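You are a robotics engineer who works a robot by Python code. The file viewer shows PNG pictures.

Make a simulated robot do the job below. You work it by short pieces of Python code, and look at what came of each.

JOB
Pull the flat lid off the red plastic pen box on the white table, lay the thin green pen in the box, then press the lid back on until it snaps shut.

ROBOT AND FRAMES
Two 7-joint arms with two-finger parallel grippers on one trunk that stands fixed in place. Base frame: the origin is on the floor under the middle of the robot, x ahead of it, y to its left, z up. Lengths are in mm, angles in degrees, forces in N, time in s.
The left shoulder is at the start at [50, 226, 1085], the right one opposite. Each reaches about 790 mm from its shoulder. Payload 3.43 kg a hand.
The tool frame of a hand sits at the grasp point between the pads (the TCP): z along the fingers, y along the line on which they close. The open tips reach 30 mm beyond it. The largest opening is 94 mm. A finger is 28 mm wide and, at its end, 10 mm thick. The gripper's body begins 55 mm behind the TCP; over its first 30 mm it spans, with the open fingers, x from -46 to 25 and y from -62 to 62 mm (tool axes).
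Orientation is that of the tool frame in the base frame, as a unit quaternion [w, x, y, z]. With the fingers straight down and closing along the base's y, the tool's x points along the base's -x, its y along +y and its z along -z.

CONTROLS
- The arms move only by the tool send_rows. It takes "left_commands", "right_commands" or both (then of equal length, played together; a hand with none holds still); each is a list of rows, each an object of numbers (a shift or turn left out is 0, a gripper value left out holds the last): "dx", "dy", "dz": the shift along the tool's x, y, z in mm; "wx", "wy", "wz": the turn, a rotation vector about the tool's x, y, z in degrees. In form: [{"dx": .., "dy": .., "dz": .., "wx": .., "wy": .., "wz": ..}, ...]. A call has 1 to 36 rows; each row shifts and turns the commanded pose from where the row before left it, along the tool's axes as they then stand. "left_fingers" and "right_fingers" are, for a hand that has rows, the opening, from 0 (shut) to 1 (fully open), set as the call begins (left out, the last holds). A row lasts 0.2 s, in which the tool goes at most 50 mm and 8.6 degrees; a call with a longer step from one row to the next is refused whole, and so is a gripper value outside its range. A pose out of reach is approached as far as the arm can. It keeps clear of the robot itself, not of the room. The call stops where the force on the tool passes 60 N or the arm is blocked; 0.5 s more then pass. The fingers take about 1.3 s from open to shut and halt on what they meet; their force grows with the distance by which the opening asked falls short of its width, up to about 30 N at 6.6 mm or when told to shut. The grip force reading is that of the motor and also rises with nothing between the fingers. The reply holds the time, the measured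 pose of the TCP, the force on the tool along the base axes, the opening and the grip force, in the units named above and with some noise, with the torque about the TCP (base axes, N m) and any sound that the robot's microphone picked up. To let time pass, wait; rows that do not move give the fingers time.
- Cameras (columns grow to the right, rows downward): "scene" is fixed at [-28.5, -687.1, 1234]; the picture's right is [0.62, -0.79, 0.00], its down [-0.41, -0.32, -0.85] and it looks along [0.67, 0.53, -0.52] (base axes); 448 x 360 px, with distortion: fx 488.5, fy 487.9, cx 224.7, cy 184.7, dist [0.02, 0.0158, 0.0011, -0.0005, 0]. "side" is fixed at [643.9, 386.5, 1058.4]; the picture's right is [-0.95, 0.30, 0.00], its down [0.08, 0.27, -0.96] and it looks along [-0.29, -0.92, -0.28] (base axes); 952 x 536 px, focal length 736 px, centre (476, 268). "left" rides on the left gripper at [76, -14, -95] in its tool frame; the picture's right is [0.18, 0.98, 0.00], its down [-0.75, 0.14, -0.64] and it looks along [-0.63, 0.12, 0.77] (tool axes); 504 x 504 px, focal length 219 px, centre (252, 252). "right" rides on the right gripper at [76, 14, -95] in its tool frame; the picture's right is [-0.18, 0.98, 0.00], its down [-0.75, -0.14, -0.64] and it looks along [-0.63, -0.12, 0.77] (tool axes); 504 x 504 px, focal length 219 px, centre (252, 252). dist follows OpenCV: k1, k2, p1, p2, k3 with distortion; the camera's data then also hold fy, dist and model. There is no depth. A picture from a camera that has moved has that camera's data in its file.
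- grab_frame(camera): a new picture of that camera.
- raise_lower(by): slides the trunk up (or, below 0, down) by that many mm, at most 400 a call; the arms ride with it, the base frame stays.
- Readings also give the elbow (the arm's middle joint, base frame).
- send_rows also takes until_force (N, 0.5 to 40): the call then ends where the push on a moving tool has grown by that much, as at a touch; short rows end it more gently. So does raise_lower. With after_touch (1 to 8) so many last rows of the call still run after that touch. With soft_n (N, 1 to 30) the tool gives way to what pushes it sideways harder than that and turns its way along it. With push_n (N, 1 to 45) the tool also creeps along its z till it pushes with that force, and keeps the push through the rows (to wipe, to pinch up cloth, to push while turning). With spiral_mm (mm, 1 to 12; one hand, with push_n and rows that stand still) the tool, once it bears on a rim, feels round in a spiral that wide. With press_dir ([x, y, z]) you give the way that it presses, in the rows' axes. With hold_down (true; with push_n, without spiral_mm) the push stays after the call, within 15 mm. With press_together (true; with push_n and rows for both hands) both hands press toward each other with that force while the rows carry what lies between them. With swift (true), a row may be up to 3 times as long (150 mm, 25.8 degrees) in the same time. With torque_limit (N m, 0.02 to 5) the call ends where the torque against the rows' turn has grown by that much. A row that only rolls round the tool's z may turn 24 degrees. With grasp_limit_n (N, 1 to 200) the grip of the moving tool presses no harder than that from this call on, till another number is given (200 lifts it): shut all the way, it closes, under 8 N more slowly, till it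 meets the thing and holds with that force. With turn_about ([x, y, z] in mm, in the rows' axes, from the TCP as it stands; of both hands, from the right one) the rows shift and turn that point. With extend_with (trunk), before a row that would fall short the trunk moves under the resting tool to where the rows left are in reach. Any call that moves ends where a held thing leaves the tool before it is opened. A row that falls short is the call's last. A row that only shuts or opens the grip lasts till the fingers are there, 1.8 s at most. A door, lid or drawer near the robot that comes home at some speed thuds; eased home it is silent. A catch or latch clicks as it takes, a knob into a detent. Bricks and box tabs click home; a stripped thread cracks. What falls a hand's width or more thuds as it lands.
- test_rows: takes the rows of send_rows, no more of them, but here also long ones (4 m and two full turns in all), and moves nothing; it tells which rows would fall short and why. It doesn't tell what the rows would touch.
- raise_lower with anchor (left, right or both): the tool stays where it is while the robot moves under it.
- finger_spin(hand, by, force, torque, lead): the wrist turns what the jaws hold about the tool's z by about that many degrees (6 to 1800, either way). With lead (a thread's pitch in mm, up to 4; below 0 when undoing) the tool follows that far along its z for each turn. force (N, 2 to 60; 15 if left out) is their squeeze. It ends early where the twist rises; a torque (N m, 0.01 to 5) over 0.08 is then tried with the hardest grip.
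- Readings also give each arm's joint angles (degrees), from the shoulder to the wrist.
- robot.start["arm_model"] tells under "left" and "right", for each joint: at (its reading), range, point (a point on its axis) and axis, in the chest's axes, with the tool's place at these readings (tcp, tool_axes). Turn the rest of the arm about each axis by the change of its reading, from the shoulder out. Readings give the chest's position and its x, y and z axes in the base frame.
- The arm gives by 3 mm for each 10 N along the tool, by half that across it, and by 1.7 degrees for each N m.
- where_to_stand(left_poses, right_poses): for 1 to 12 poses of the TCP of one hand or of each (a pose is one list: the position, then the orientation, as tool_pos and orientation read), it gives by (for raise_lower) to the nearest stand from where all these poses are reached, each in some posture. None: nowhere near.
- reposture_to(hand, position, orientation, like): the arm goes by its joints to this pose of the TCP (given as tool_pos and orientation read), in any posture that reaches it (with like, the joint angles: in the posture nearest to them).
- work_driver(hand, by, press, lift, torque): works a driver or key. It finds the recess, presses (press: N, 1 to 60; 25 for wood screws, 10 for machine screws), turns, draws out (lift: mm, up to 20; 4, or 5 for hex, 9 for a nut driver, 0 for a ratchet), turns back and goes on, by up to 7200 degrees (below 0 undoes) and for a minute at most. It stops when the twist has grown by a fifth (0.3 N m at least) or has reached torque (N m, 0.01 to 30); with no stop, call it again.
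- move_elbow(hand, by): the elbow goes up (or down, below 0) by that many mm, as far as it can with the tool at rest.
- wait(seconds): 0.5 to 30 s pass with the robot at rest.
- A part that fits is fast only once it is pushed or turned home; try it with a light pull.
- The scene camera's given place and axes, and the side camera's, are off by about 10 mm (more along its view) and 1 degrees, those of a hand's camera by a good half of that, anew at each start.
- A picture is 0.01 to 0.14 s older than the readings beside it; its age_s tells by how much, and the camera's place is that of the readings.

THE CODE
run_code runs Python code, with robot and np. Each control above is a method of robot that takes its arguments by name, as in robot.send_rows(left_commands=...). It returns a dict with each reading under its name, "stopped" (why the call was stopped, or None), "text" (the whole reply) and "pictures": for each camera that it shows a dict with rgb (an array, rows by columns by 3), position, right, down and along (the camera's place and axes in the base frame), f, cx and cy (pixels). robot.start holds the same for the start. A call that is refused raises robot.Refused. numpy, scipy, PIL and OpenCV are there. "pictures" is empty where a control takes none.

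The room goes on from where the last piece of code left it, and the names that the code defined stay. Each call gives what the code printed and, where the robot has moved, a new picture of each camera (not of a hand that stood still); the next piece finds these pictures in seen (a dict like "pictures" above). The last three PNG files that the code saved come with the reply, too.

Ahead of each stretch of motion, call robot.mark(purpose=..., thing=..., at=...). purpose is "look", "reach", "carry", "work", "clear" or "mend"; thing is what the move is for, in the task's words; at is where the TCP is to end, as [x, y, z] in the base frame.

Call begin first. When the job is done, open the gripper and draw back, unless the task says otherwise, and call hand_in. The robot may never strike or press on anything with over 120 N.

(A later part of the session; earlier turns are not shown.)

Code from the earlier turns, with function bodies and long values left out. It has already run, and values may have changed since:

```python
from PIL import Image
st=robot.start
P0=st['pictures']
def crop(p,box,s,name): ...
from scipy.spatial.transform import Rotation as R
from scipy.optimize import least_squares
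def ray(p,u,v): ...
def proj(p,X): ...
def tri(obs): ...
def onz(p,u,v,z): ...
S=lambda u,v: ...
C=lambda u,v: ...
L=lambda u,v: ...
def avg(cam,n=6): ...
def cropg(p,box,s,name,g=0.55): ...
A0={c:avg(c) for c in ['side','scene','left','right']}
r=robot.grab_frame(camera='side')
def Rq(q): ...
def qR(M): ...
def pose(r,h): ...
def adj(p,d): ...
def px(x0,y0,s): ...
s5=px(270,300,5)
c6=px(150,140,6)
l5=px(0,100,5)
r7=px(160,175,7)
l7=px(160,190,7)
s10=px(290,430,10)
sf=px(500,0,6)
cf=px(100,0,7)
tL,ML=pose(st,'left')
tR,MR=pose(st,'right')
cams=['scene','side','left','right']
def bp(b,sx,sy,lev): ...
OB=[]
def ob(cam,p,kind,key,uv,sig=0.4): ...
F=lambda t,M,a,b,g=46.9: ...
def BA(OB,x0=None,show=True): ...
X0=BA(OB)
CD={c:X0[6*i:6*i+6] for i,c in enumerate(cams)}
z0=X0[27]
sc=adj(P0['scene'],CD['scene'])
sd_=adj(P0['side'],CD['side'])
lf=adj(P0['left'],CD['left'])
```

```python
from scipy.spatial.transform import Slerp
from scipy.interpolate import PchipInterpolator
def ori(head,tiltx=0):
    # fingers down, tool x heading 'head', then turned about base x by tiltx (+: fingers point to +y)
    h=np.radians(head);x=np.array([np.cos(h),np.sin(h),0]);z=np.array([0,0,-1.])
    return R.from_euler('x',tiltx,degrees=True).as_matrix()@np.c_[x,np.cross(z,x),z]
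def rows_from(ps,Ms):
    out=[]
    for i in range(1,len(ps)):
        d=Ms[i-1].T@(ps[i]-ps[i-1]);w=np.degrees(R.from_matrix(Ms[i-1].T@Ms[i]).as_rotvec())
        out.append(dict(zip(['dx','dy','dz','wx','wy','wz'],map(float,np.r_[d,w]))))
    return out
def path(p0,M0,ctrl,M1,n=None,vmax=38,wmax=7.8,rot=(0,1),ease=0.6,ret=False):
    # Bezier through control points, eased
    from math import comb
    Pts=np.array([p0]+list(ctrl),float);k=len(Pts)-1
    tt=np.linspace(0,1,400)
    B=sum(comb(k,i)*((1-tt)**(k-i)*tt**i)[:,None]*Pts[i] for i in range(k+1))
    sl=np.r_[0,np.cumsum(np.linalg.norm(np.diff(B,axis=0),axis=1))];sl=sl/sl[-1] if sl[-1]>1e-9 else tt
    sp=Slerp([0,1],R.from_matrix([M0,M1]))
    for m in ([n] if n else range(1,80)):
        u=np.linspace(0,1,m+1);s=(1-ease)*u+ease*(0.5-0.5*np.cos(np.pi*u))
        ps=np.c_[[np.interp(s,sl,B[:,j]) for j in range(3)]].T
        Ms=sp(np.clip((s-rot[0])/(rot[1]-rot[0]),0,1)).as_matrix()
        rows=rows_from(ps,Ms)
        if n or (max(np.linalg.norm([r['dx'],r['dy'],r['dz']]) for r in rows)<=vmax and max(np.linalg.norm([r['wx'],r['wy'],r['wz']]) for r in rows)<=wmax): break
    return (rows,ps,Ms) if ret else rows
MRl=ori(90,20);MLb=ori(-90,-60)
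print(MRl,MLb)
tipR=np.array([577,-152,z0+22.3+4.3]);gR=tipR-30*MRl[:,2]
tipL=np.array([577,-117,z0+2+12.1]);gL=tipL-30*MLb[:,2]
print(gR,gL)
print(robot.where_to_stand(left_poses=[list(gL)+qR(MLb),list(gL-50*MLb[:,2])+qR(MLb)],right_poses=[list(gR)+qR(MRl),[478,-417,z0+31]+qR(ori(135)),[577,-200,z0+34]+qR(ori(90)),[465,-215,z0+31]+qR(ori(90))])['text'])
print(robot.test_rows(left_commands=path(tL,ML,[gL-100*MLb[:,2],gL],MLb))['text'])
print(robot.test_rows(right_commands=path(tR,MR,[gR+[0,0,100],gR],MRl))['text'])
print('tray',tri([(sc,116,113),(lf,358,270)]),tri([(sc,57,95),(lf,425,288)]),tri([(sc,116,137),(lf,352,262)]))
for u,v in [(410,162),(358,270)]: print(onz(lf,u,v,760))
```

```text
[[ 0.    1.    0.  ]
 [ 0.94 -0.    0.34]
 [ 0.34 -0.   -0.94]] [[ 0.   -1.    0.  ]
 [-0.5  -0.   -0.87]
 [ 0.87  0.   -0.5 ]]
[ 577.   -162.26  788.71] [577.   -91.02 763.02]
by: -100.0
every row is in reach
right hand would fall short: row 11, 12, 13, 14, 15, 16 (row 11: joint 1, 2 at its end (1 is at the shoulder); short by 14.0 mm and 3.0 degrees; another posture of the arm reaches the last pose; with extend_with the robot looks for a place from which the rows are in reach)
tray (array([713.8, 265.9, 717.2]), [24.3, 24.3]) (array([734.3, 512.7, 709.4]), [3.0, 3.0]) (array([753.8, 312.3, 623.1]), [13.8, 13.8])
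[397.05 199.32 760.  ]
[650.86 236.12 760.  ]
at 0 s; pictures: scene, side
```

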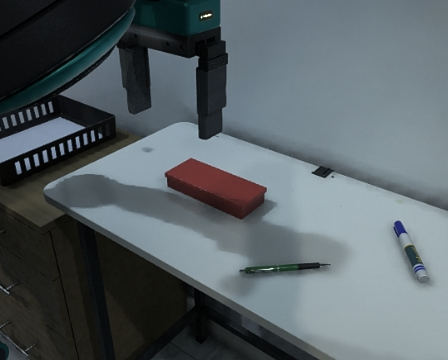

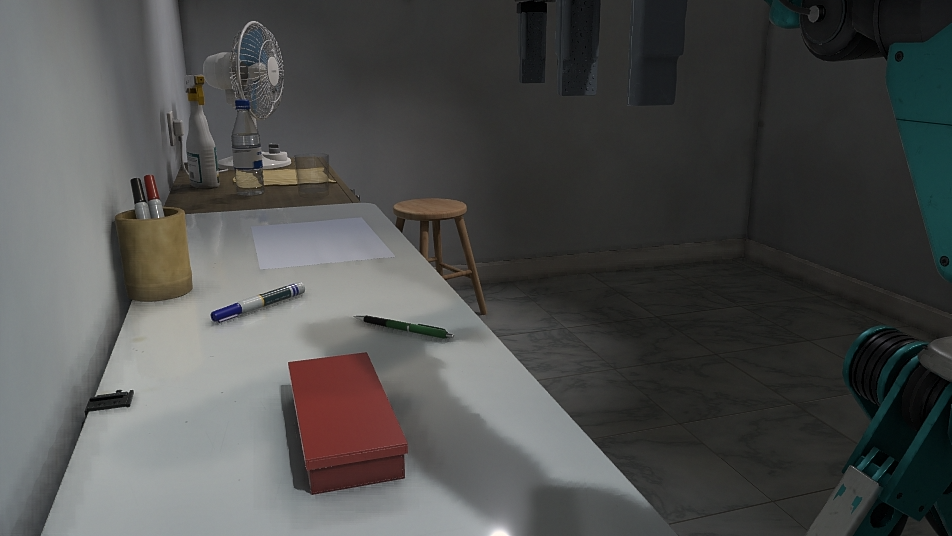

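```python
AM=st['arm_model']
def fk(h,q,chest):
    m=AM[h];Rm=np.eye(3);t=np.zeros(3);pts=[]
    for i in range(7):
        a=np.array(m['axis'][i]);a/=np.linalg.norm(a);p=np.array(m['point'][i])
        pts.append(Rm@p+t+chest)
        Ri=R.from_rotvec(a*np.radians(q[i]-m['at'][i])).as_matrix()
        t=t+Rm@(p-Ri@p);Rm=Rm@Ri
    return Rm@np.array(m['tcp'])+t+chest,Rm@np.array(m['tool_axes']).T,np.array(pts)
def ik(h,p,M,chest,q0,ez=None):
    lo,hi=np.array(AM[h]['range']).T
    def f(q):
        t,Mm,pts=fk(h,q,chest)
        r=np.r_[t-p,300*R.from_matrix(Mm@M.T).as_rotvec(),0.002*(q-q0)]
        return r if ez is None else np.r_[r,0.05*(pts[3][2]-ez)]
    s=least_squares(f,np.clip(q0,lo+1,hi-1),bounds=(lo,hi));return s.x,np.linalg.norm(s.fun[:6]),fk(h,s.x,chest)[2][3]
ch=np.array([0,0,985.])
preR=gR-55*MRl[:,2]
for ez in [880,920,960,1000]:
    print(ez)
    for n,p,M in [('pre',preR,MRl),('g',gR,MRl),('down',gR+[-112,-10,-22],MRl),('pen',[478,-417,z0+31],ori(135)),('box',[577,-200,z0+34],ori(90)),('lid',[465,-215,z0+31],ori(90))]:
        print('  ',n,*ik('right',np.array(p),M,ch,np.array([70,30,40,60,-50,80,-60.]),ez))
    print('   L',*ik('left',gL,MLb,ch,np.array(st['left_joint angles']),ez))
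q0=np.array(st['right_joint angles']);q1=ik('right',preR,MRl,ch,np.array([70,30,40,60,-50,80,-60.]),960)[0]
for s in np.linspace(0,1,11):
    t,M,pts=fk('right',q0+(q1-q0)*s,ch);print(t,M[:,2],pts[3])
```

```text
880
   pre [  65.51   17.    -25.05   63.89 -123.47  114.08  -64.12] 0.00017233514353381151 [ 324.16 -306.35  880.05]
   g [  65.47   22.91  -42.86   64.37 -110.08  100.41  -60.28] 6.499626677916385e-05 [ 315.48 -331.39  879.99]
   down [ 59.54  45.04 -55.8   99.46 -95.58  89.56 -42.75] 0.00011538018329462185 [ 250.83 -428.9   879.96]
   pen [  49.44   55.67  -34.68   84.39 -114.39  106.37 -120.61] 8.366198604520234e-05 [ 197.98 -470.09  879.99]
   box [  65.98   20.9   -46.45   63.96 -126.88  107.7   -61.7 ] 8.302846480020821e-05 [ 319.57 -320.49  880.  ]
   lid [  61.06   41.89  -56.14   99.68 -109.35  106.06  -41.34] 0.00011483578126094202 [ 263.01 -416.11  879.97]
   L [ 68.55   6.41 -70.56  47.66 -61.82  56.17 -70.99] 6.150276352107957e-05 [335.37 240.81 879.99]
920
   pre [  73.74   27.12  -49.13   63.89 -101.13  101.97  -58.91] 6.666065867296706e-05 [ 319.86 -350.67  919.97]
   g [ 74.4   28.98 -63.22  64.38 -93.64  90.25 -58.14] 8.957065899934833e-05 [ 316.74 -357.19  919.95]
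   down [ 70.61  48.81 -71.35  99.46 -88.48  80.86 -42.44] 0.00012838859458857597 [ 254.3  -441.76  919.94]
   pen [  61.45   61.95  -55.02   84.4  -103.97   97.77 -117.55] 8.675371459234844e-05 [ 193.66 -486.04  919.94]
   box [  74.93   26.37  -66.28   63.97 -109.72   98.73  -56.75] 8.704856708541047e-05 [ 322.78 -344.18  919.96]
   lid [  71.58   45.69  -70.89   99.68 -101.72   97.62  -38.94] 0.00012685350762915688 [ 266.26 -429.81  919.95]
   L [ 77.87   7.72 -93.43  47.66 -35.33  48.93 -79.03] 0.0001337660618732742 [346.68 246.65 919.94]
960
   pre [ 83.11  31.98 -69.39  63.9  -85.62  92.2  -58.33] 9.464102575750968e-05 [ 316.52 -370.65  959.93]
   g [ 84.07  31.57 -82.38  64.38 -79.51  81.24 -58.68] 0.00010938442123306131 [ 318.06 -367.78  959.92]
   down [ 82.9   50.28 -87.84  99.46 -81.48  72.55 -43.19] 0.00014522118499586272 [ 258.   -446.52  959.92]
   pen [  78.65   65.16  -79.86   84.4   -94.71   89.35 -116.17] 0.00010829930647614819 [ 193.33 -493.04  959.88]
   box [ 84.42  28.54 -84.95  63.97 -95.46  89.98 -54.8 ] 0.000104451063758236 [ 325.27 -353.26  959.93]
   lid [ 83.13  47.29 -86.39  99.68 -94.84  89.35 -37.74] 0.0001405473197883132 [ 269.3  -435.31  959.93]
   L [  86.93    5.34 -116.13   47.66   -5.43   45.57  -91.31] 0.0003404752812541428 [353.24 236.04 959.88]
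1000
   pre [ 93.14  33.6  -88.98  63.9  -71.59  83.51 -60.09] 0.00011733426208073308 [ 313.69 -377.07  999.9 ]
   g [  93.98   31.29 -101.35   64.38  -65.28   72.92  -61.39] 0.00013964977158720878 [ 319.4  -366.66  999.89]
   down [  95.35   49.41 -104.48   99.46  -73.97   64.42  -45.09] 0.0001649103584975528 [ 261.91 -443.71  999.9 ]
   pen [  97.98   64.68 -106.71   84.4   -85.64   80.91 -116.15] 0.00015871187633735277 [ 196.59 -492.04  999.84]
   box [  94.02   27.91 -103.45   63.97  -81.66   81.22  -55.02] 0.00012866196583795293 [ 327.2  -350.65  999.9 ]
   lid [  94.89   46.69 -102.06   99.68  -88.1    81.07  -37.53] 0.00015589573694041833 [ 272.14 -433.28  999.91]
   L [  95.82   -2.06 -143.4    47.67   32.32   48.36 -107.21] 0.001014903731242973 [353.24 202.81 999.72]
[ 326.03 -350.5   942.98] [ 0. -0. -1.] [  76.3  -504.3  1104.72]
[ 340.62 -382.84  934.75] [ 0.06  0.13 -0.99] [  62.61 -519.2  1064.6 ]
[ 356.85 -405.36  916.6 ] [ 0.11  0.25 -0.96] [  61.47 -527.57 1022.16]
[ 377.55 -414.44  891.83] [ 0.14  0.36 -0.92] [  73.02 -529.17  981.28]
[ 403.76 -408.28  865.09] [ 0.14  0.46 -0.88] [  96.18 -523.97  945.72]
[ 434.5  -387.17  841.14] [ 0.13  0.53 -0.84] [ 128.81 -512.12  918.73]
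[ 467.38 -353.49  823.64] [ 0.09  0.56 -0.82] [ 167.91 -493.98  902.73]
[ 499.56 -311.2   814.61] [ 0.04  0.57 -0.82] [ 209.91 -470.05  899.14]
[ 528.87 -265.21  814.53] [ 0.    0.53 -0.84] [ 251.03 -440.99  908.22]
[ 554.51 -220.46  823.13] [-0.02  0.46 -0.89] [ 287.62 -407.57  929.12]
[ 577.   -181.07  840.4 ] [ 0.    0.34 -0.94] [ 316.52 -370.65  959.93]
at 0 s; pictures: none, as the robot has not moved
```

```python
preR=gR-80*MRl[:,2]
q1=ik('right',preR,MRl,ch,np.array([80,30,-70,60,-85,90,-60.]),965)[0]
robot.mark(purpose='reach',thing='lid of the red pen box',at=[float(v) for v in gR])
r=robot.raise_lower(by=-100);print(r['text'])
r=robot.reposture_to(hand='right',position=[float(v) for v in preR],orientation=[float(v) for v in qR(MRl)],like=[float(v) for v in q1]);print(r['text'])
print(preR)
```

```text
time: 1.8
left_tool_pos: [402.4, -68.0, 949.9]
left_orientation: [0.001, 0.0, 1.0, -0.001]
left_ft_force: [0.6, 0.9, -0.1]
left_ft_torque: [0.0, 0.03, -0.01]
left_finger_gap: 93.8
left_finger_force: 0.1
left_joint angles: [103.7, 0.9, -77.6, 79.8, -78.3, 104.4, -98.1]
left_elbow: [344.0, 211.2, 1063.7]
right_tool_pos: [326.0, -349.9, 943.3]
right_orientation: [0.002, 0.001, 1.0, 0.0]
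right_ft_force: [-0.2, 0.2, -0.6]
right_ft_torque: [0.0, -0.02, -0.03]
right_finger_gap: 93.9
right_finger_force: 0.1
right_joint angles: [-3.5, 112.2, 21.7, 119.2, -62.1, 93.6, -144.8]
right_elbow: [76.6, -507.9, 1103.2]
trunk travel left (down, up): [-13.0, 254.0]
chest position: [0.1, -0.5, 983.6]
chest axes: [[1.0, 0.0, 0.0], [0.0, 1.0, 0.0], [0.0, 0.0, 1.0]]
time: 5.2
left_tool_pos: [402.4, -67.9, 949.5]
left_orientation: [0.001, 0.0, 1.0, 0.0]
left_ft_force: [-0.1, 0.5, 0.1]
left_ft_torque: [0.0, -0.02, -0.04]
left_finger_gap: 93.8
left_finger_force: 0.2
left_joint angles: [103.9, 0.8, -77.5, 79.5, -78.2, 104.7, -98.2]
left_elbow: [344.1, 211.4, 1059.8]
right_tool_pos: [576.9, -189.5, 863.8]
right_orientation: [-0.123, 0.695, 0.698, 0.122]
right_ft_force: [0.3, 0.8, 0.5]
right_ft_torque: [0.0, 0.02, 0.0]
right_finger_gap: 93.9
right_finger_force: 0.0
right_joint angles: [84.6, 31.8, -66.2, 62.7, -86.5, 96.4, -58.8]
right_elbow: [320.2, -372.5, 965.5]
trunk travel left (down, up): [-13.0, 254.0]
chest position: [0.3, 0.7, 981.2]
chest axes: [[1.0, 0.0, 0.0001], [0.0, 1.0, 0.0], [-0.0001, 0.0, 1.0]]
[ 577.   -189.62  863.89]
at 5 s; pictures: scene, right, left, side
```

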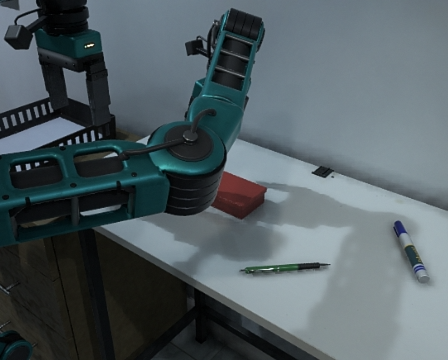

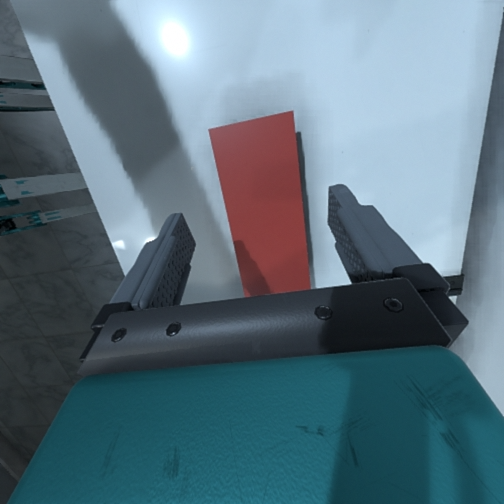

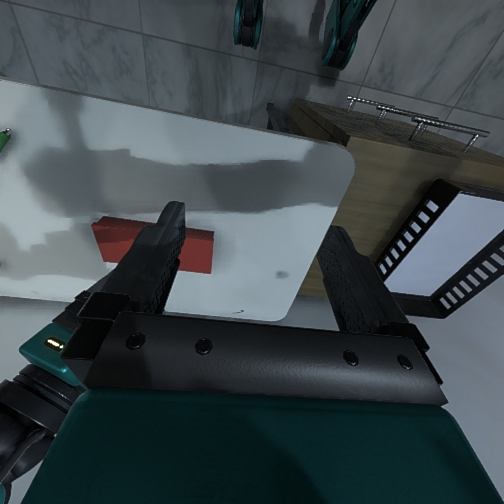

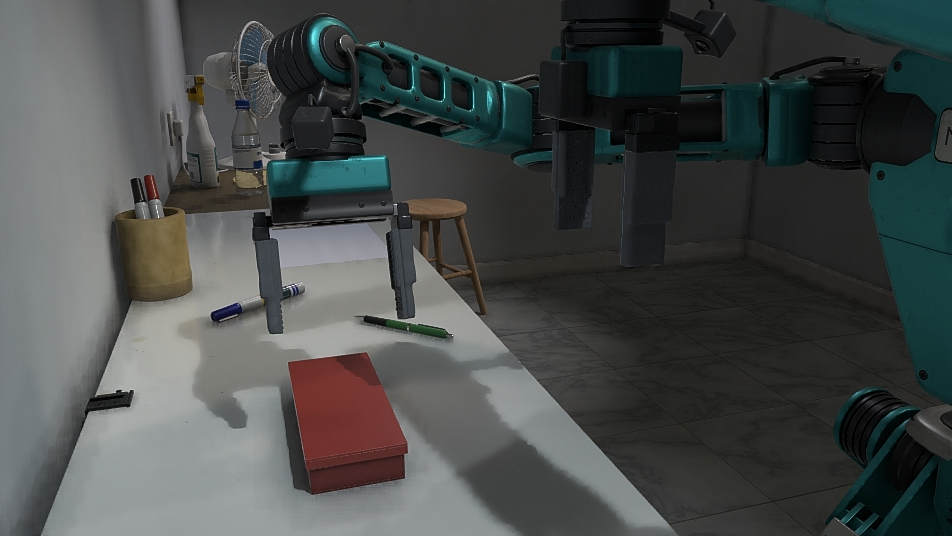

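```python
r1=r;P1=dict(seen)
for h in ['left','right']:
    t,M=pose(r1,h);print(h,M.T@(P1[h]['position']-t),M.T@P1[h]['along'])
A1={c:avg(c) for c in ['side','left','right']}
print(A1['right']['position'],P1['right']['position'])
cropg(A1['side'],(245,270,425,370),8,'a.png',.7)
cropg(A1['right'],(195,100,325,200),9,'b.png',.8)
cropg(A1['left'],(80,200,230,290),9,'c.png',.7)
b=X0[24:33]
print((proj(adj(P1['right'],CD['right']),[bp(b,-1,1,'t'),bp(b,1,1,'t')])+.5-[195,100])*9)
t,M=pose(r1,'right')
print((proj(sd_,[F(t,M,a,c) for a in(1,-1) for c in (1,-1)])+.5-[245,270])*8)
```

```text
left [ 75.81 -12.4  -93.65] [-0.63  0.12  0.77]
right [ 76.71  14.   -95.15] [-0.63 -0.12  0.77]
[ 590.8 -149.8  979.4] [ 590.8 -149.8  979.4]
[[ 85.22 283.24]
 [861.57 118.11]]
[[ 280.52  536.53]
 [1246.8   421.87]
 [ 270.62  530.91]
 [1195.38  421.48]]
at 5 s; pictures: a.png, b.png, c.png
```

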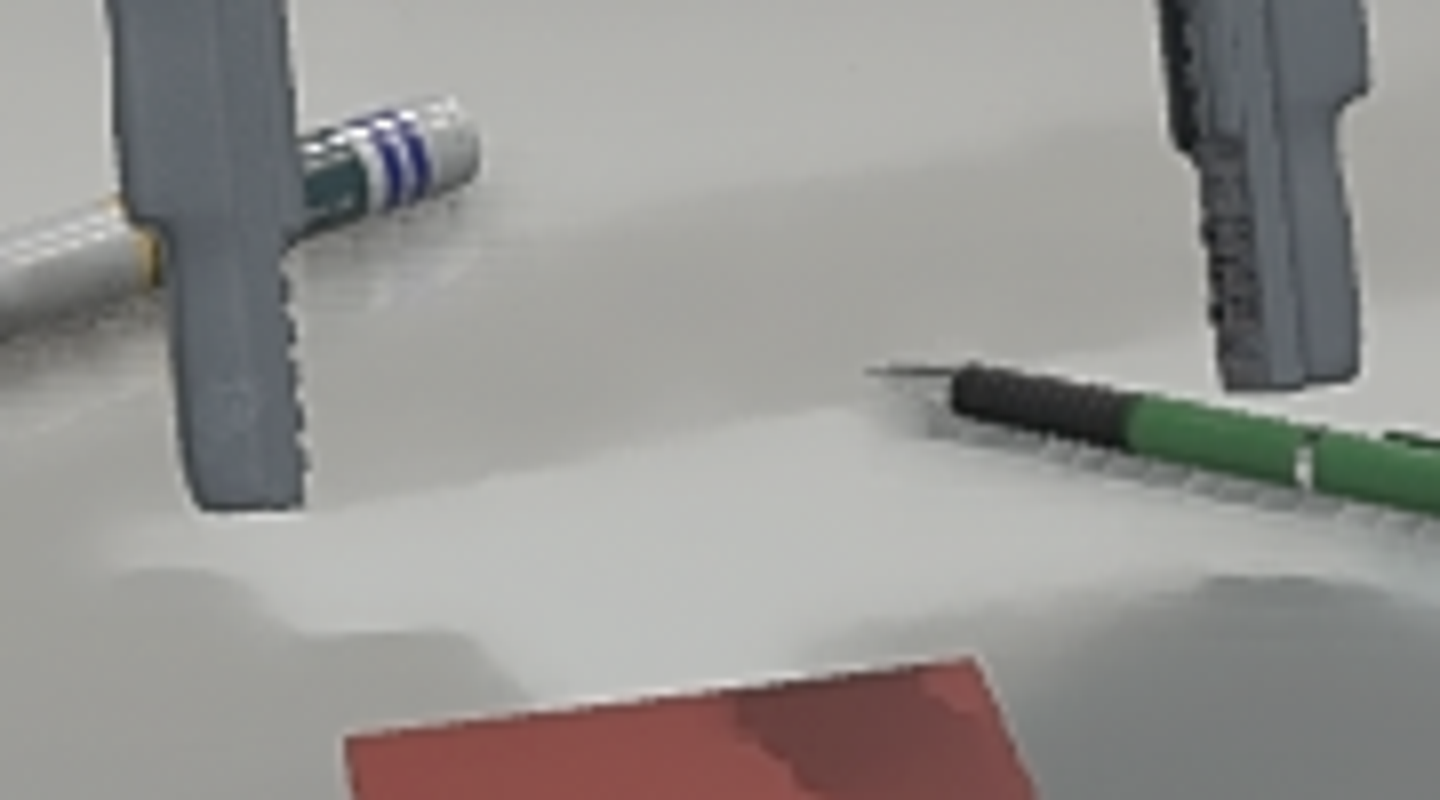

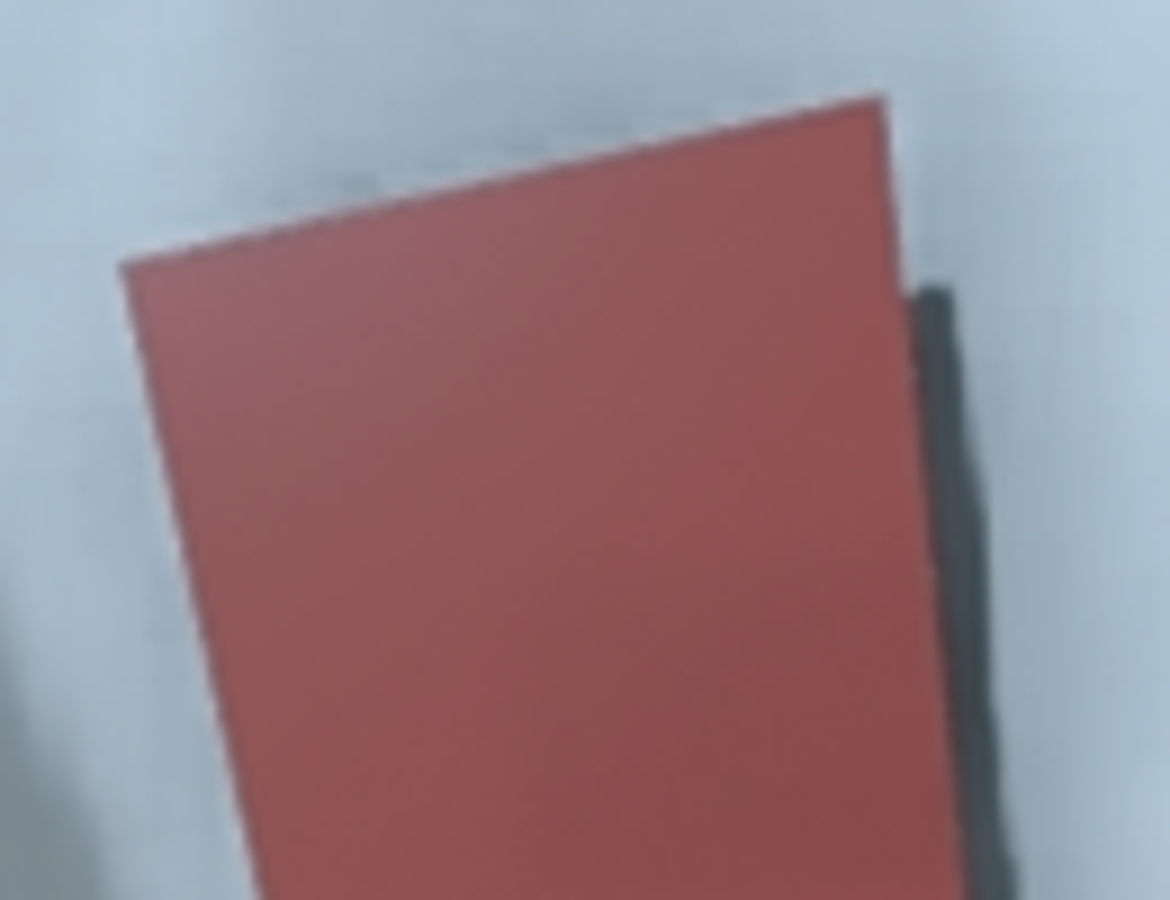

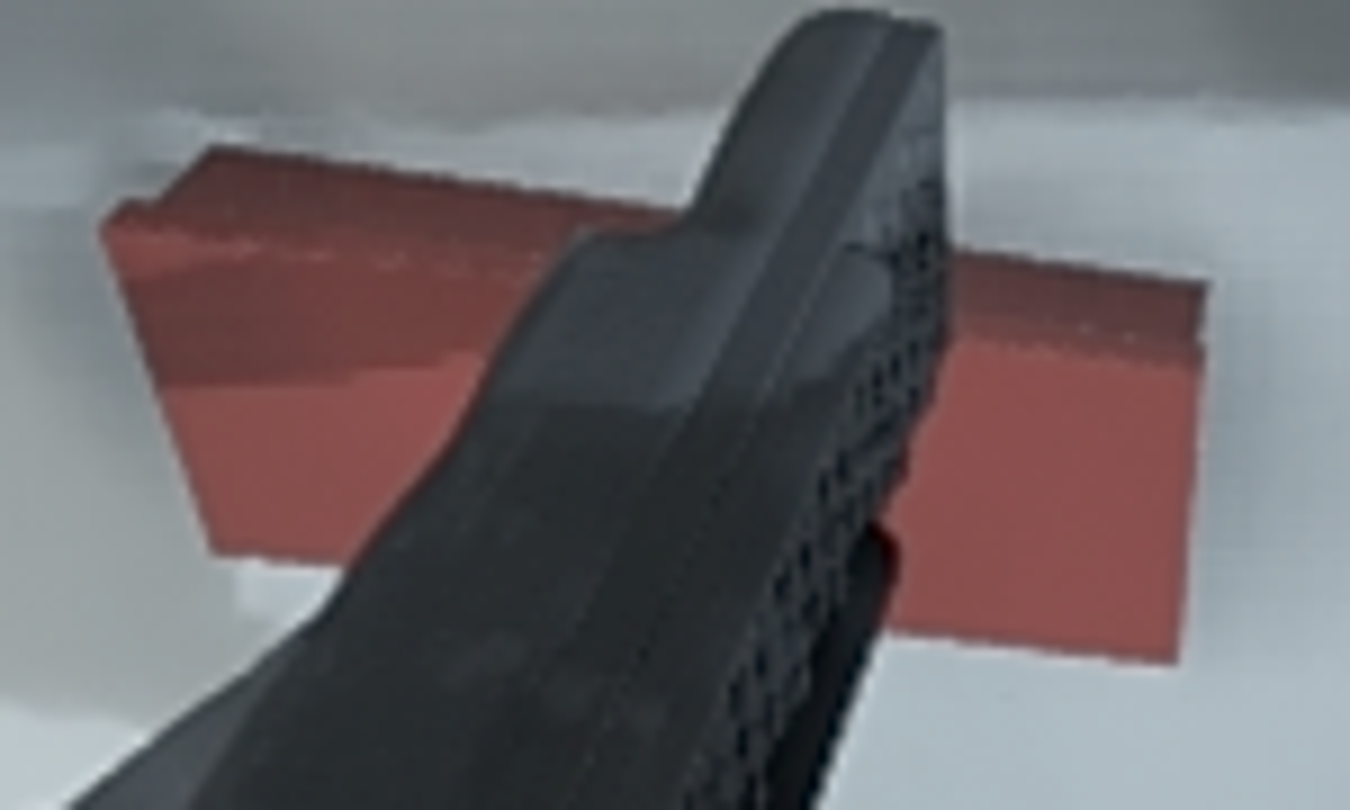

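```python
MNT={'left':np.array([76,-14.2,-95.]),'right':np.array([76,14.2,-95.])}
def mount_R(h):
    s=-1 if h=='left' else 1;a=np.radians(10.6)*s;e=np.radians(40)
    rad=np.array([np.cos(a),np.sin(a),0]);al=-np.sin(e)*rad+np.cos(e)*np.array([0,0,1.]);ri=np.array([-np.sin(a),np.cos(a),0])
    return np.c_[ri,np.cross(al,ri),al]
def cpose(p,h):
    M=R.from_matrix(np.c_[p['right'],p['down'],p['along']]@mount_R(h).T).as_matrix()
    return np.array(p['position'])-M@MNT[h],M
for PP,rr in [(P0,st),(P1,r1)]:
    for h in ['left','right']:
        t,M=cpose(PP[h],h);t2,M2=pose(rr,h);print(h,t,t2,np.degrees(R.from_matrix(M@M2.T).as_rotvec()))
OB=[o for o in OB if o[2]!='fix']
tL,ML=cpose(P0['left'],'left');tR,MR=cpose(P0['right'],'right')
for X,uv in [(F(tL,ML,-1,-1),sf(372,575)),(F(tL,ML,1,-1),sf(579,573)),(F(tL,ML,-1,1),sf(762,636)),(F(tR,MR,-1,-1),sf(131,497)),(F(tR,MR,1,-1),sf(269,497))]: ob('side',P0['side'],'fix',X,uv,1.5)
for X,uv in [(F(tR,MR,-1,1),cf(358,750)),(F(tR,MR,1,1),cf(243,803)),(F(tR,MR,1,-1),cf(693,962))]: ob('scene',P0['scene'],'fix',X,uv,1.)
for X,uv in [(F(tL,ML,1,1),l7(1196,246)),(F(tL,ML,-1,1),l7(1094,460)),(F(tL,ML,1,-1),l7(172,86)),(F(tL,ML,-1,-1),l7(182,330))]: ob('left',P0['left'],'fix',X,uv,.8)
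for X,uv in [(F(tR,MR,1,1),r7(1184,80)),(F(tR,MR,-1,1),r7(1174,345)),(F(tR,MR,1,-1),r7(150,266)),(F(tR,MR,-1,-1),r7(250,486))]: ob('right',P0['right'],'fix',X,uv,.8)
t,M=cpose(P1['right'],'right');s8=px(245,270,8);r9=px(195,100,9);l9=px(80,200,9)
ob('side',P0['side'],'fix',F(t,M,1,1),s8(303,511),.8);ob('side',P0['side'],'fix',F(t,M,-1,-1),s8(1222,392),.8);ob('side',P0['side'],'fix',F(t,M,1,-1),s8(1270,392),.8)
ob('right',P1['right'],'box',(-1,1,'t'),r9(117,263),.3);ob('right',P1['right'],'box',(1,1,'t'),r9(886,93),.3)
for key,uv in [((-1,-1,'t'),l9(98,230)),((1,-1,'t'),l9(211,554)),((1,1,'t'),l9(1178,666)),((-1,-1,'b'),l9(212,144)),((-1,1,'b'),l9(1210,283))]: ob('left',P1['left'],'box',key,uv,.3)
X1=BA(OB,X0)
```

```text
left [ 402.72  -65.84 1048.23] [ 404.7  -67.5 1047.6] [-0.02  0.16 -0.01]
right [ 326.02 -350.08 1043.71] [ 325.7 -350.  1043. ] [0.04 0.1  0.08]
left [402.25 -66.12 947.88] [402.4 -67.9 949.5] [-0.05  0.2   0.05]
right [ 576.89 -189.01  864.2 ] [ 576.9 -189.5  863.8] [-0.06 -0.09  0.  ]
[[ 7.58  0.87 -5.3  -0.46  0.35 -0.07]
 [ 2.61  4.27  1.73 -0.45  0.09  0.41]
 [-2.39 -8.5  -2.65 -0.64 -0.23  0.51]
 [-2.06  0.16 -1.32 -0.56 -0.15  0.23]]
box [ 579.95 -199.46    0.1   730.     76.28  183.9    31.68    9.08    2.49] 
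sd [0.28 0.37 0.13 0.51 0.21 0.47 0.23 0.24 0.14]
[[ 530.26 -470.49  734.37]
 [ 430.08 -368.94  734.8 ]
 [ 473.8  -411.66  734.  ]]
[-0.2 -0.2 -0.4  0.9 -1.4  0.4  1.6  0.1 -0.4  0.1 -0.8 -0.   0.8  0.4  0.1 -0.8  0.1 -0.5  0.2  0.6 -0.2 -0.4 -0.5 -0.  -0.1  0.3 -0.2 -0.  -0.9
 -2.   0.6  0.7  0.5  0.7 -0.7 -0.7  0.5 -0.2  0.  -1.2  0.1  1.1  0.3  0.1 -0.3  0.2  1.  -0.4 -0.3  0.1 -0.4  0.1  1.4 -0.1  0.3  0.1 -0.7  0.1
  0.8  0.1 -0.8  0.9  0.5 -0.2  0.3  0.   1.1 -0.1  1.6 -0.6  0.3 -0.6 -0.1 -0.4  0.2 -0.7  1.3 -0.1 -0.1 -0.1 -1.   0.2 -0.3 -1.1 -1.2 -0.1  1.
 -0.6  0.4  1.2 -0.7 -0.3 -0.6  0.5  0.3 -1.1  1.3  0.7  1.4 -1.  -1.7  0.3 -1.3  0.2 -0.8 -0.2  0.7  0.2 -1.  -1.   1.2  0.8 -0.1  1.6  0.2 -0.3
 -0.6  0.3]
at 5 s; pictures: none, as the robot has not moved
```

```python
CD={c:X1[6*i:6*i+6] for i,c in enumerate(cams)};B=X1[24:33].copy();z0=B[3]
sc=adj(P0['scene'],CD['scene']);sd_=adj(P0['side'],CD['side'])
def now(h): return cpose(robot.grab_frame(camera=h)['pictures'][h],h)
def brief(r,hs=('right',)):
    print('t',r['time'],'stopped',r['stopped'])
    for h in hs: print(' ',h,r[h+'_tool_pos'],r[h+'_orientation'],'F',r[h+'_ft_force'],'T',r[h+'_ft_torque'],'gap',r[h+'_finger_gap'],r[h+'_finger_force'],'q',r[h+'_joint angles'])
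    for l in r['text'].split('\n'):
        if not l.startswith(('left_','right_','time','trunk','chest')) or 'mean' in l: print('  >',l)
fl=lambda v:[float(round(x,1)) for x in v]
Z={'dx':0.}
MRl=ori(90.1,20)
tipR=np.array([579.8,-148,756.5]);gR=tipR-30*MRl[:,2]
t,M=now('right')
robot.mark(purpose='reach',thing='lid of the red pen box',at=fl(gR))
r=robot.send_rows(right_commands=path(t,M,[gR-30*MRl[:,2],gR],MRl,vmax=20));brief(r)
print(now('right')[0],gR)
Ag={c:avg(c,4) for c in ['side','right']}
if not r['stopped'] and np.linalg.norm(r['right_ft_force'])<3:
    r=robot.send_rows(right_commands=[Z],right_fingers=0.0);brief(r)
    Ah={c:avg(c,4) for c in ['side','right']}
    cropg(Ah['side'],(260,340,450,510),6,'a.png',.7)
```

```text
t 6.8 stopped None
  right [580.0, -159.0, 781.9] [-0.123, 0.697, 0.696, 0.121] F [-0.7, 0.0, 0.0] T [-0.02, -0.02, 0.01] gap 93.9 0.0 q [76.9, 29.1, -68.7, 63.2, -90.0, 87.3, -58.1]
  > right joints allow a turn about the tool's z of: [230.0, -110.0]
[ 579.79 -156.98  784.8 ] [ 579.8  -158.26  784.69]
t 8.0 stopped None
  right [579.1, -158.6, 783.8] [-0.123, 0.698, 0.695, 0.123] F [0.7, 0.5, 0.1] T [0.0, -0.03, -0.03] gap 76.0 29.6 q [77.0, 29.1, -68.7, 63.3, -89.9, 87.4, -58.1]
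  > left_mean force: [-0.3, 0.03, 0.15]
  > right_mean force: [-0.19, -0.22, -0.01]
  > right joints allow a turn about the tool's z of: [230.0, -110.0]
at 8 s; pictures: scene, right, side, a.png
```

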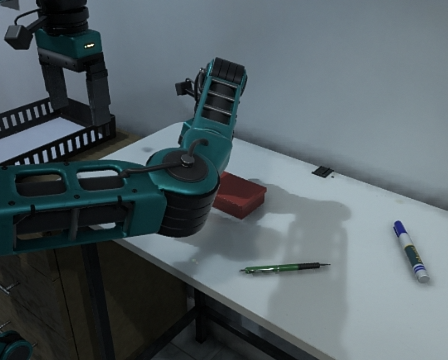

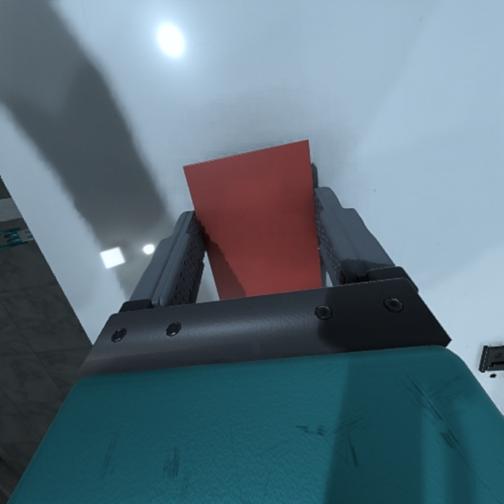

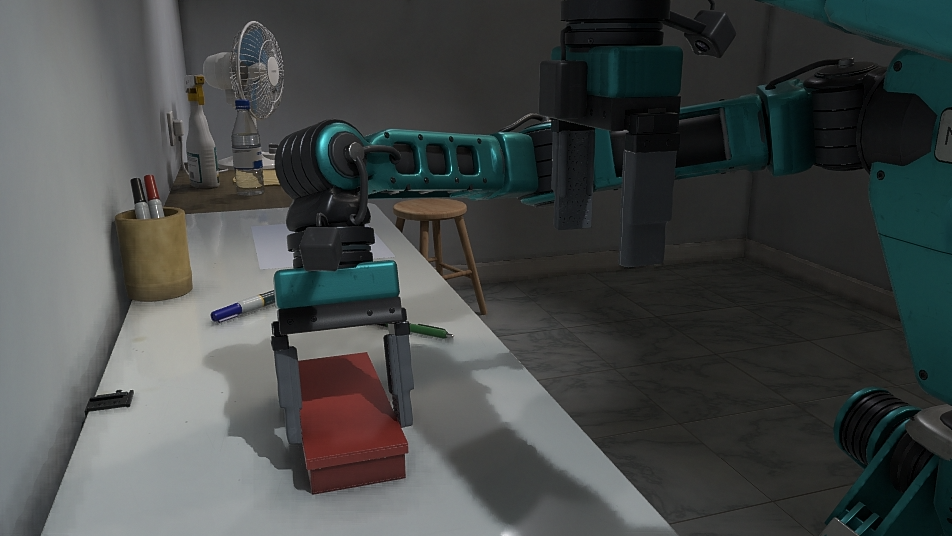

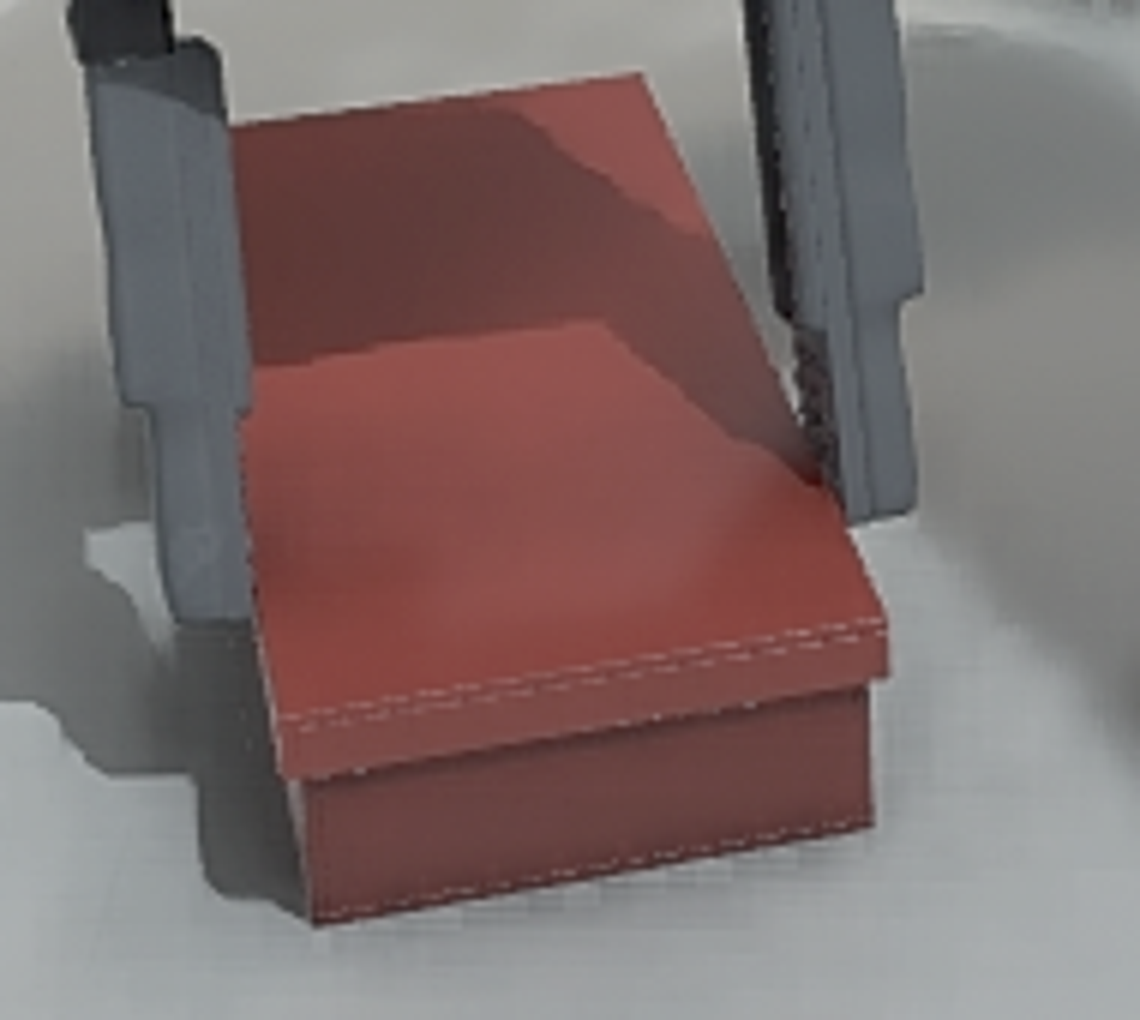

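```python
tg,Mg=cpose(Ah['right'],'right');print(tg)
print((proj(sd_,[F(tg,Mg,a,c,38) for a in(1,-1) for c in (1,-1)])+.5-[260,340])*6)
print((proj(adj(Ah['right'],CD['right']),[bp(B,-1,1,'t'),bp(B,1,1,'t')])+.5-[170,125])*8)
cropg(Ah['right'],(170,125,330,225),8,'b.png',.8)
def about(t,M,c,ang,n,shift=(0,0,0)):
    ps=[];Ms=[]
    for s in np.linspace(0,1,n+1):
        Q=R.from_euler('x',ang*s,degrees=True).as_matrix();ps.append(c+Q@(t-c)+s*np.array(shift));Ms.append(Q@M)
    return rows_from(ps,Ms),ps[-1],Ms[-1]
piv=np.array([580,-289,z0])
rows,pe,Me=about(tg,Mg,piv,4.2,4,(0,0,0.7))
robot.mark(purpose='work',thing='lid of the red pen box',at=fl(pe))
r=robot.send_rows(right_commands=rows,until_force=20);brief(r)
Ai={c:avg(c,4) for c in ['side','right','left']}
cropg(Ai['side'],(260,340,450,510),6,'a.png',.7)
```

```text
[ 579.67 -157.76  785.41]
[[257.91 609.78]
 [840.1  518.3 ]
 [246.86 577.26]
 [804.07 490.9 ]]
[[ 102.6   332.85]
 [1117.05  119.94]]
t 9.3 stopped None
  right [581.4, -162.8, 793.5] [-0.151, 0.693, 0.689, 0.15] F [0.0, 0.5, 0.3] T [-0.01, -0.02, 0.04] gap 76.0 29.7 q [76.4, 30.6, -66.2, 63.0, -86.8, 87.1, -60.1]
  > right joints allow a turn about the tool's z of: [230.0, -110.0]
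at 9 s; pictures: scene, right, side, b.png, a.png
```

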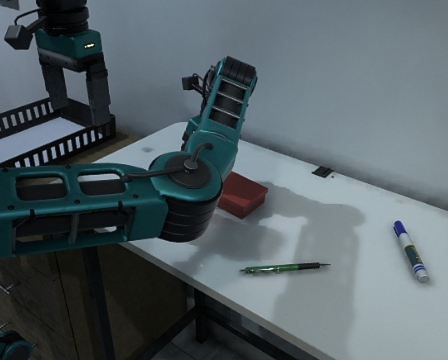

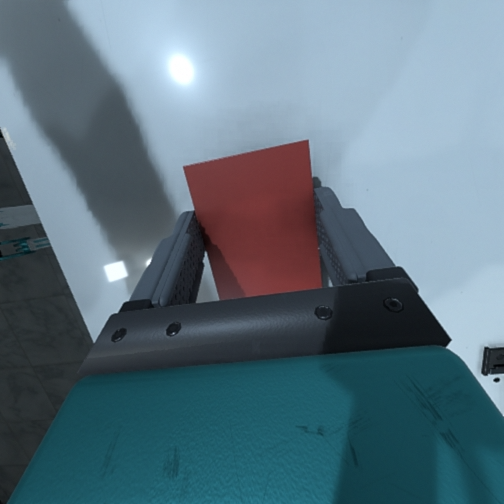

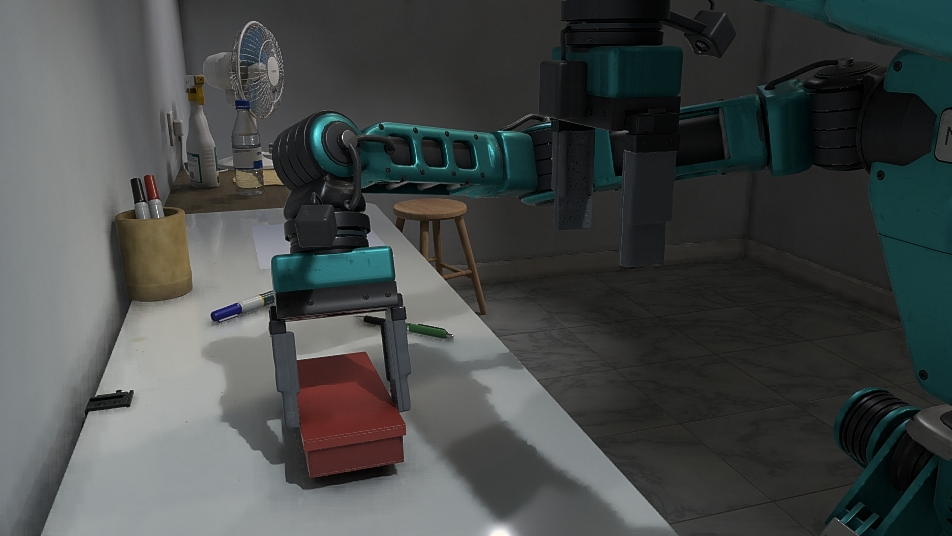

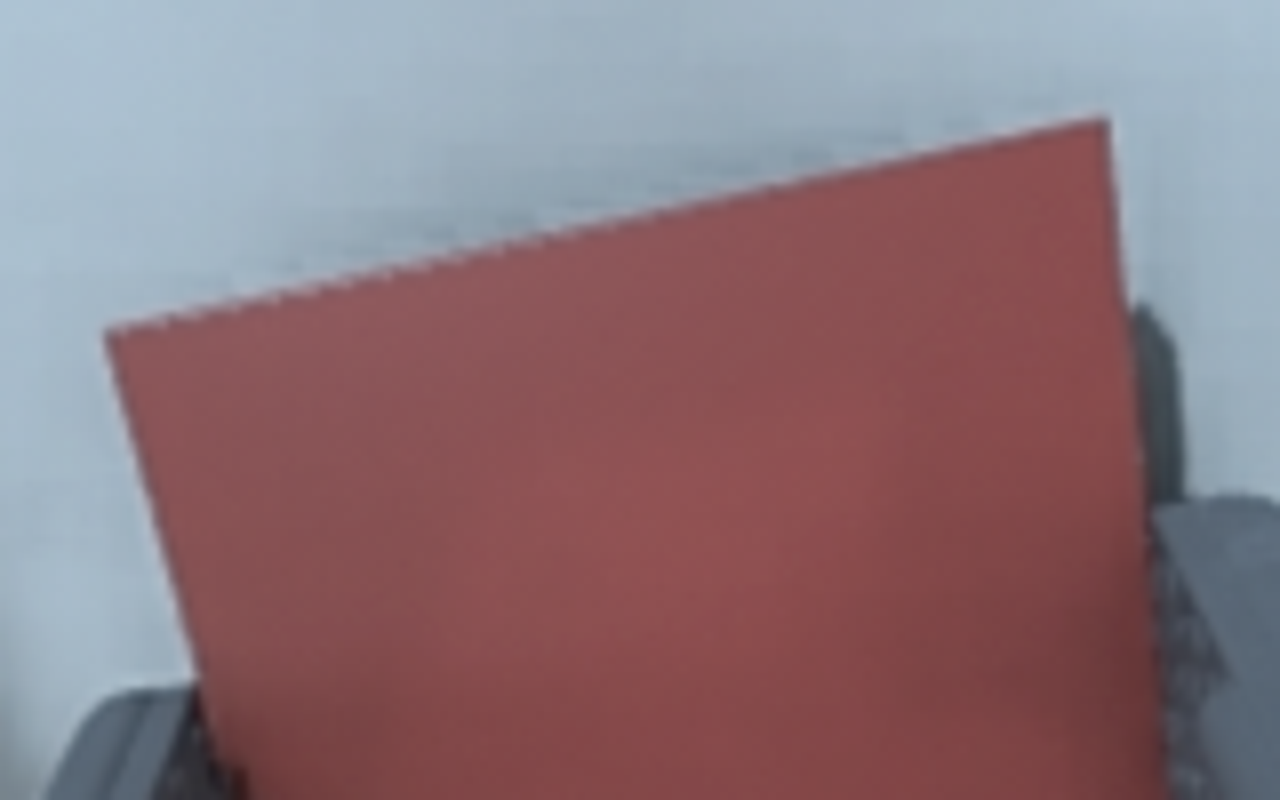

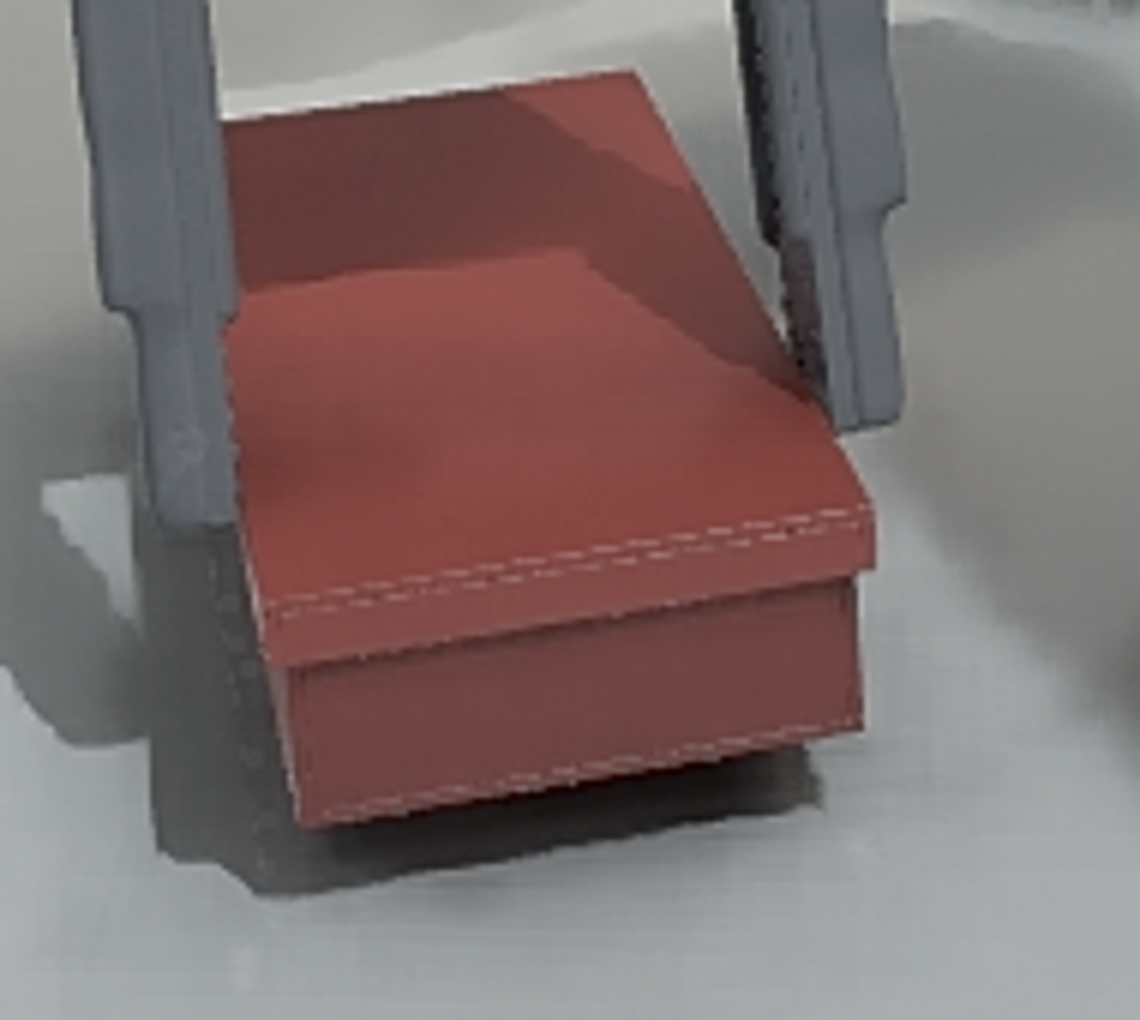

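```python
ti,Mi=cpose(Ai['right'],'right')
def carried(X,t0,M0,t1,M1): return t1+M1@M0.T@(X-t0)
for k in [(1,1,'s'),(-1,1,'s'),(1,1,'b'),(-1,1,'b'),(1,-1,'b')]:
    X=carried(bp(B,*k),tg,Mg,ti,Mi);print(k,X,(proj(sd_,X)+.5-[260,340])*6)
MLb=ori(-90,-60)
tipL=np.array([580,-116,z0+2+12.1]);gL=tipL-30*MLb[:,2]
preL=gL-45*MLb[:,2]
t,M=now('left')
rows,ps,Ms=path(t,M,[[490,0,900],preL-50*MLb[:,2],preL],MLb,ret=True)
def handpts(h,t,M):
    P=[[a,b,c] for a in(-14,14) for b in(-60,-47,47,60) for c in (30,0,-30,-55)]+[[a,b,c] for a in(-46,25) for b in(-62,-30,0,30,62) for c in (-55,-85,-110)]+[MNT[h]+[8,0,-10]+np.array([a,b,c]) for a in(-18,18) for b in(-18,18) for c in(-18,18)]
    return t+np.array(P,float)@M.T
HR=handpts('right',ti,Mi)
print([int(np.min(np.linalg.norm(handpts('left',p,m)[:,None]-HR[None],axis=2))) for p,m in zip(list(ps)+[gL],list(Ms)+[MLb])])
tx=robot.test_rows(left_commands=rows)['text'];print(tx)
if 'every row' in tx:
    robot.mark(purpose='reach',thing='red pen box',at=fl(gL))
    r=robot.send_rows(left_commands=rows);brief(r,('left','right'));print(r['left_elbow'])
    Aj={c:avg(c,4) for c in ['side','right','left']}
    print(cpose(Aj['left'],'left')[0],preL)
```

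```text
(1, 1, 's') [ 619.38 -110.56  766.47] [[258.63 674.81]]
(-1, 1, 's') [ 543.1  -110.68  766.54] [[866.56 575.06]]
(1, 1, 'b') [ 616.88 -111.24  743.75] [[292.26 829.61]]
(-1, 1, 'b') [ 545.57 -111.36  743.81] [[852.86 731.84]]
(1, -1, 'b') [ 617.15 -289.6   729.47] [[192.64 319.52]]
[119, 114, 108, 102, 92, 81, 78, 72, 65, 61, 60, 69, 83, 86, 77, 69, 64, 58, 54, 23]
every row is in reach
t 13.4 stopped None
  left [581.2, -52.4, 782.3] [-0.354, -0.611, 0.613, -0.355] F [-0.2, 1.3, -0.7] T [-0.01, -0.02, 0.0] gap 93.8 0.0 q [69.5, 12.2, -69.3, 51.9, -60.8, 59.2, -70.5]
  right [581.5, -162.8, 793.3] [-0.151, 0.692, 0.691, 0.148] F [1.1, -1.1, -0.5] T [0.03, 0.07, 0.04] gap 76.0 29.8 q [76.1, 30.5, -66.4, 62.9, -87.0, 86.9, -60.2]
  > left joints allow a turn about the tool's z of: [100.0, -280.0]
[332.5, 270.7, 885.8]
[582.82 -50.73 782.97] [580.   -51.05 781.6 ]
at 13 s; pictures: scene, left, side
```

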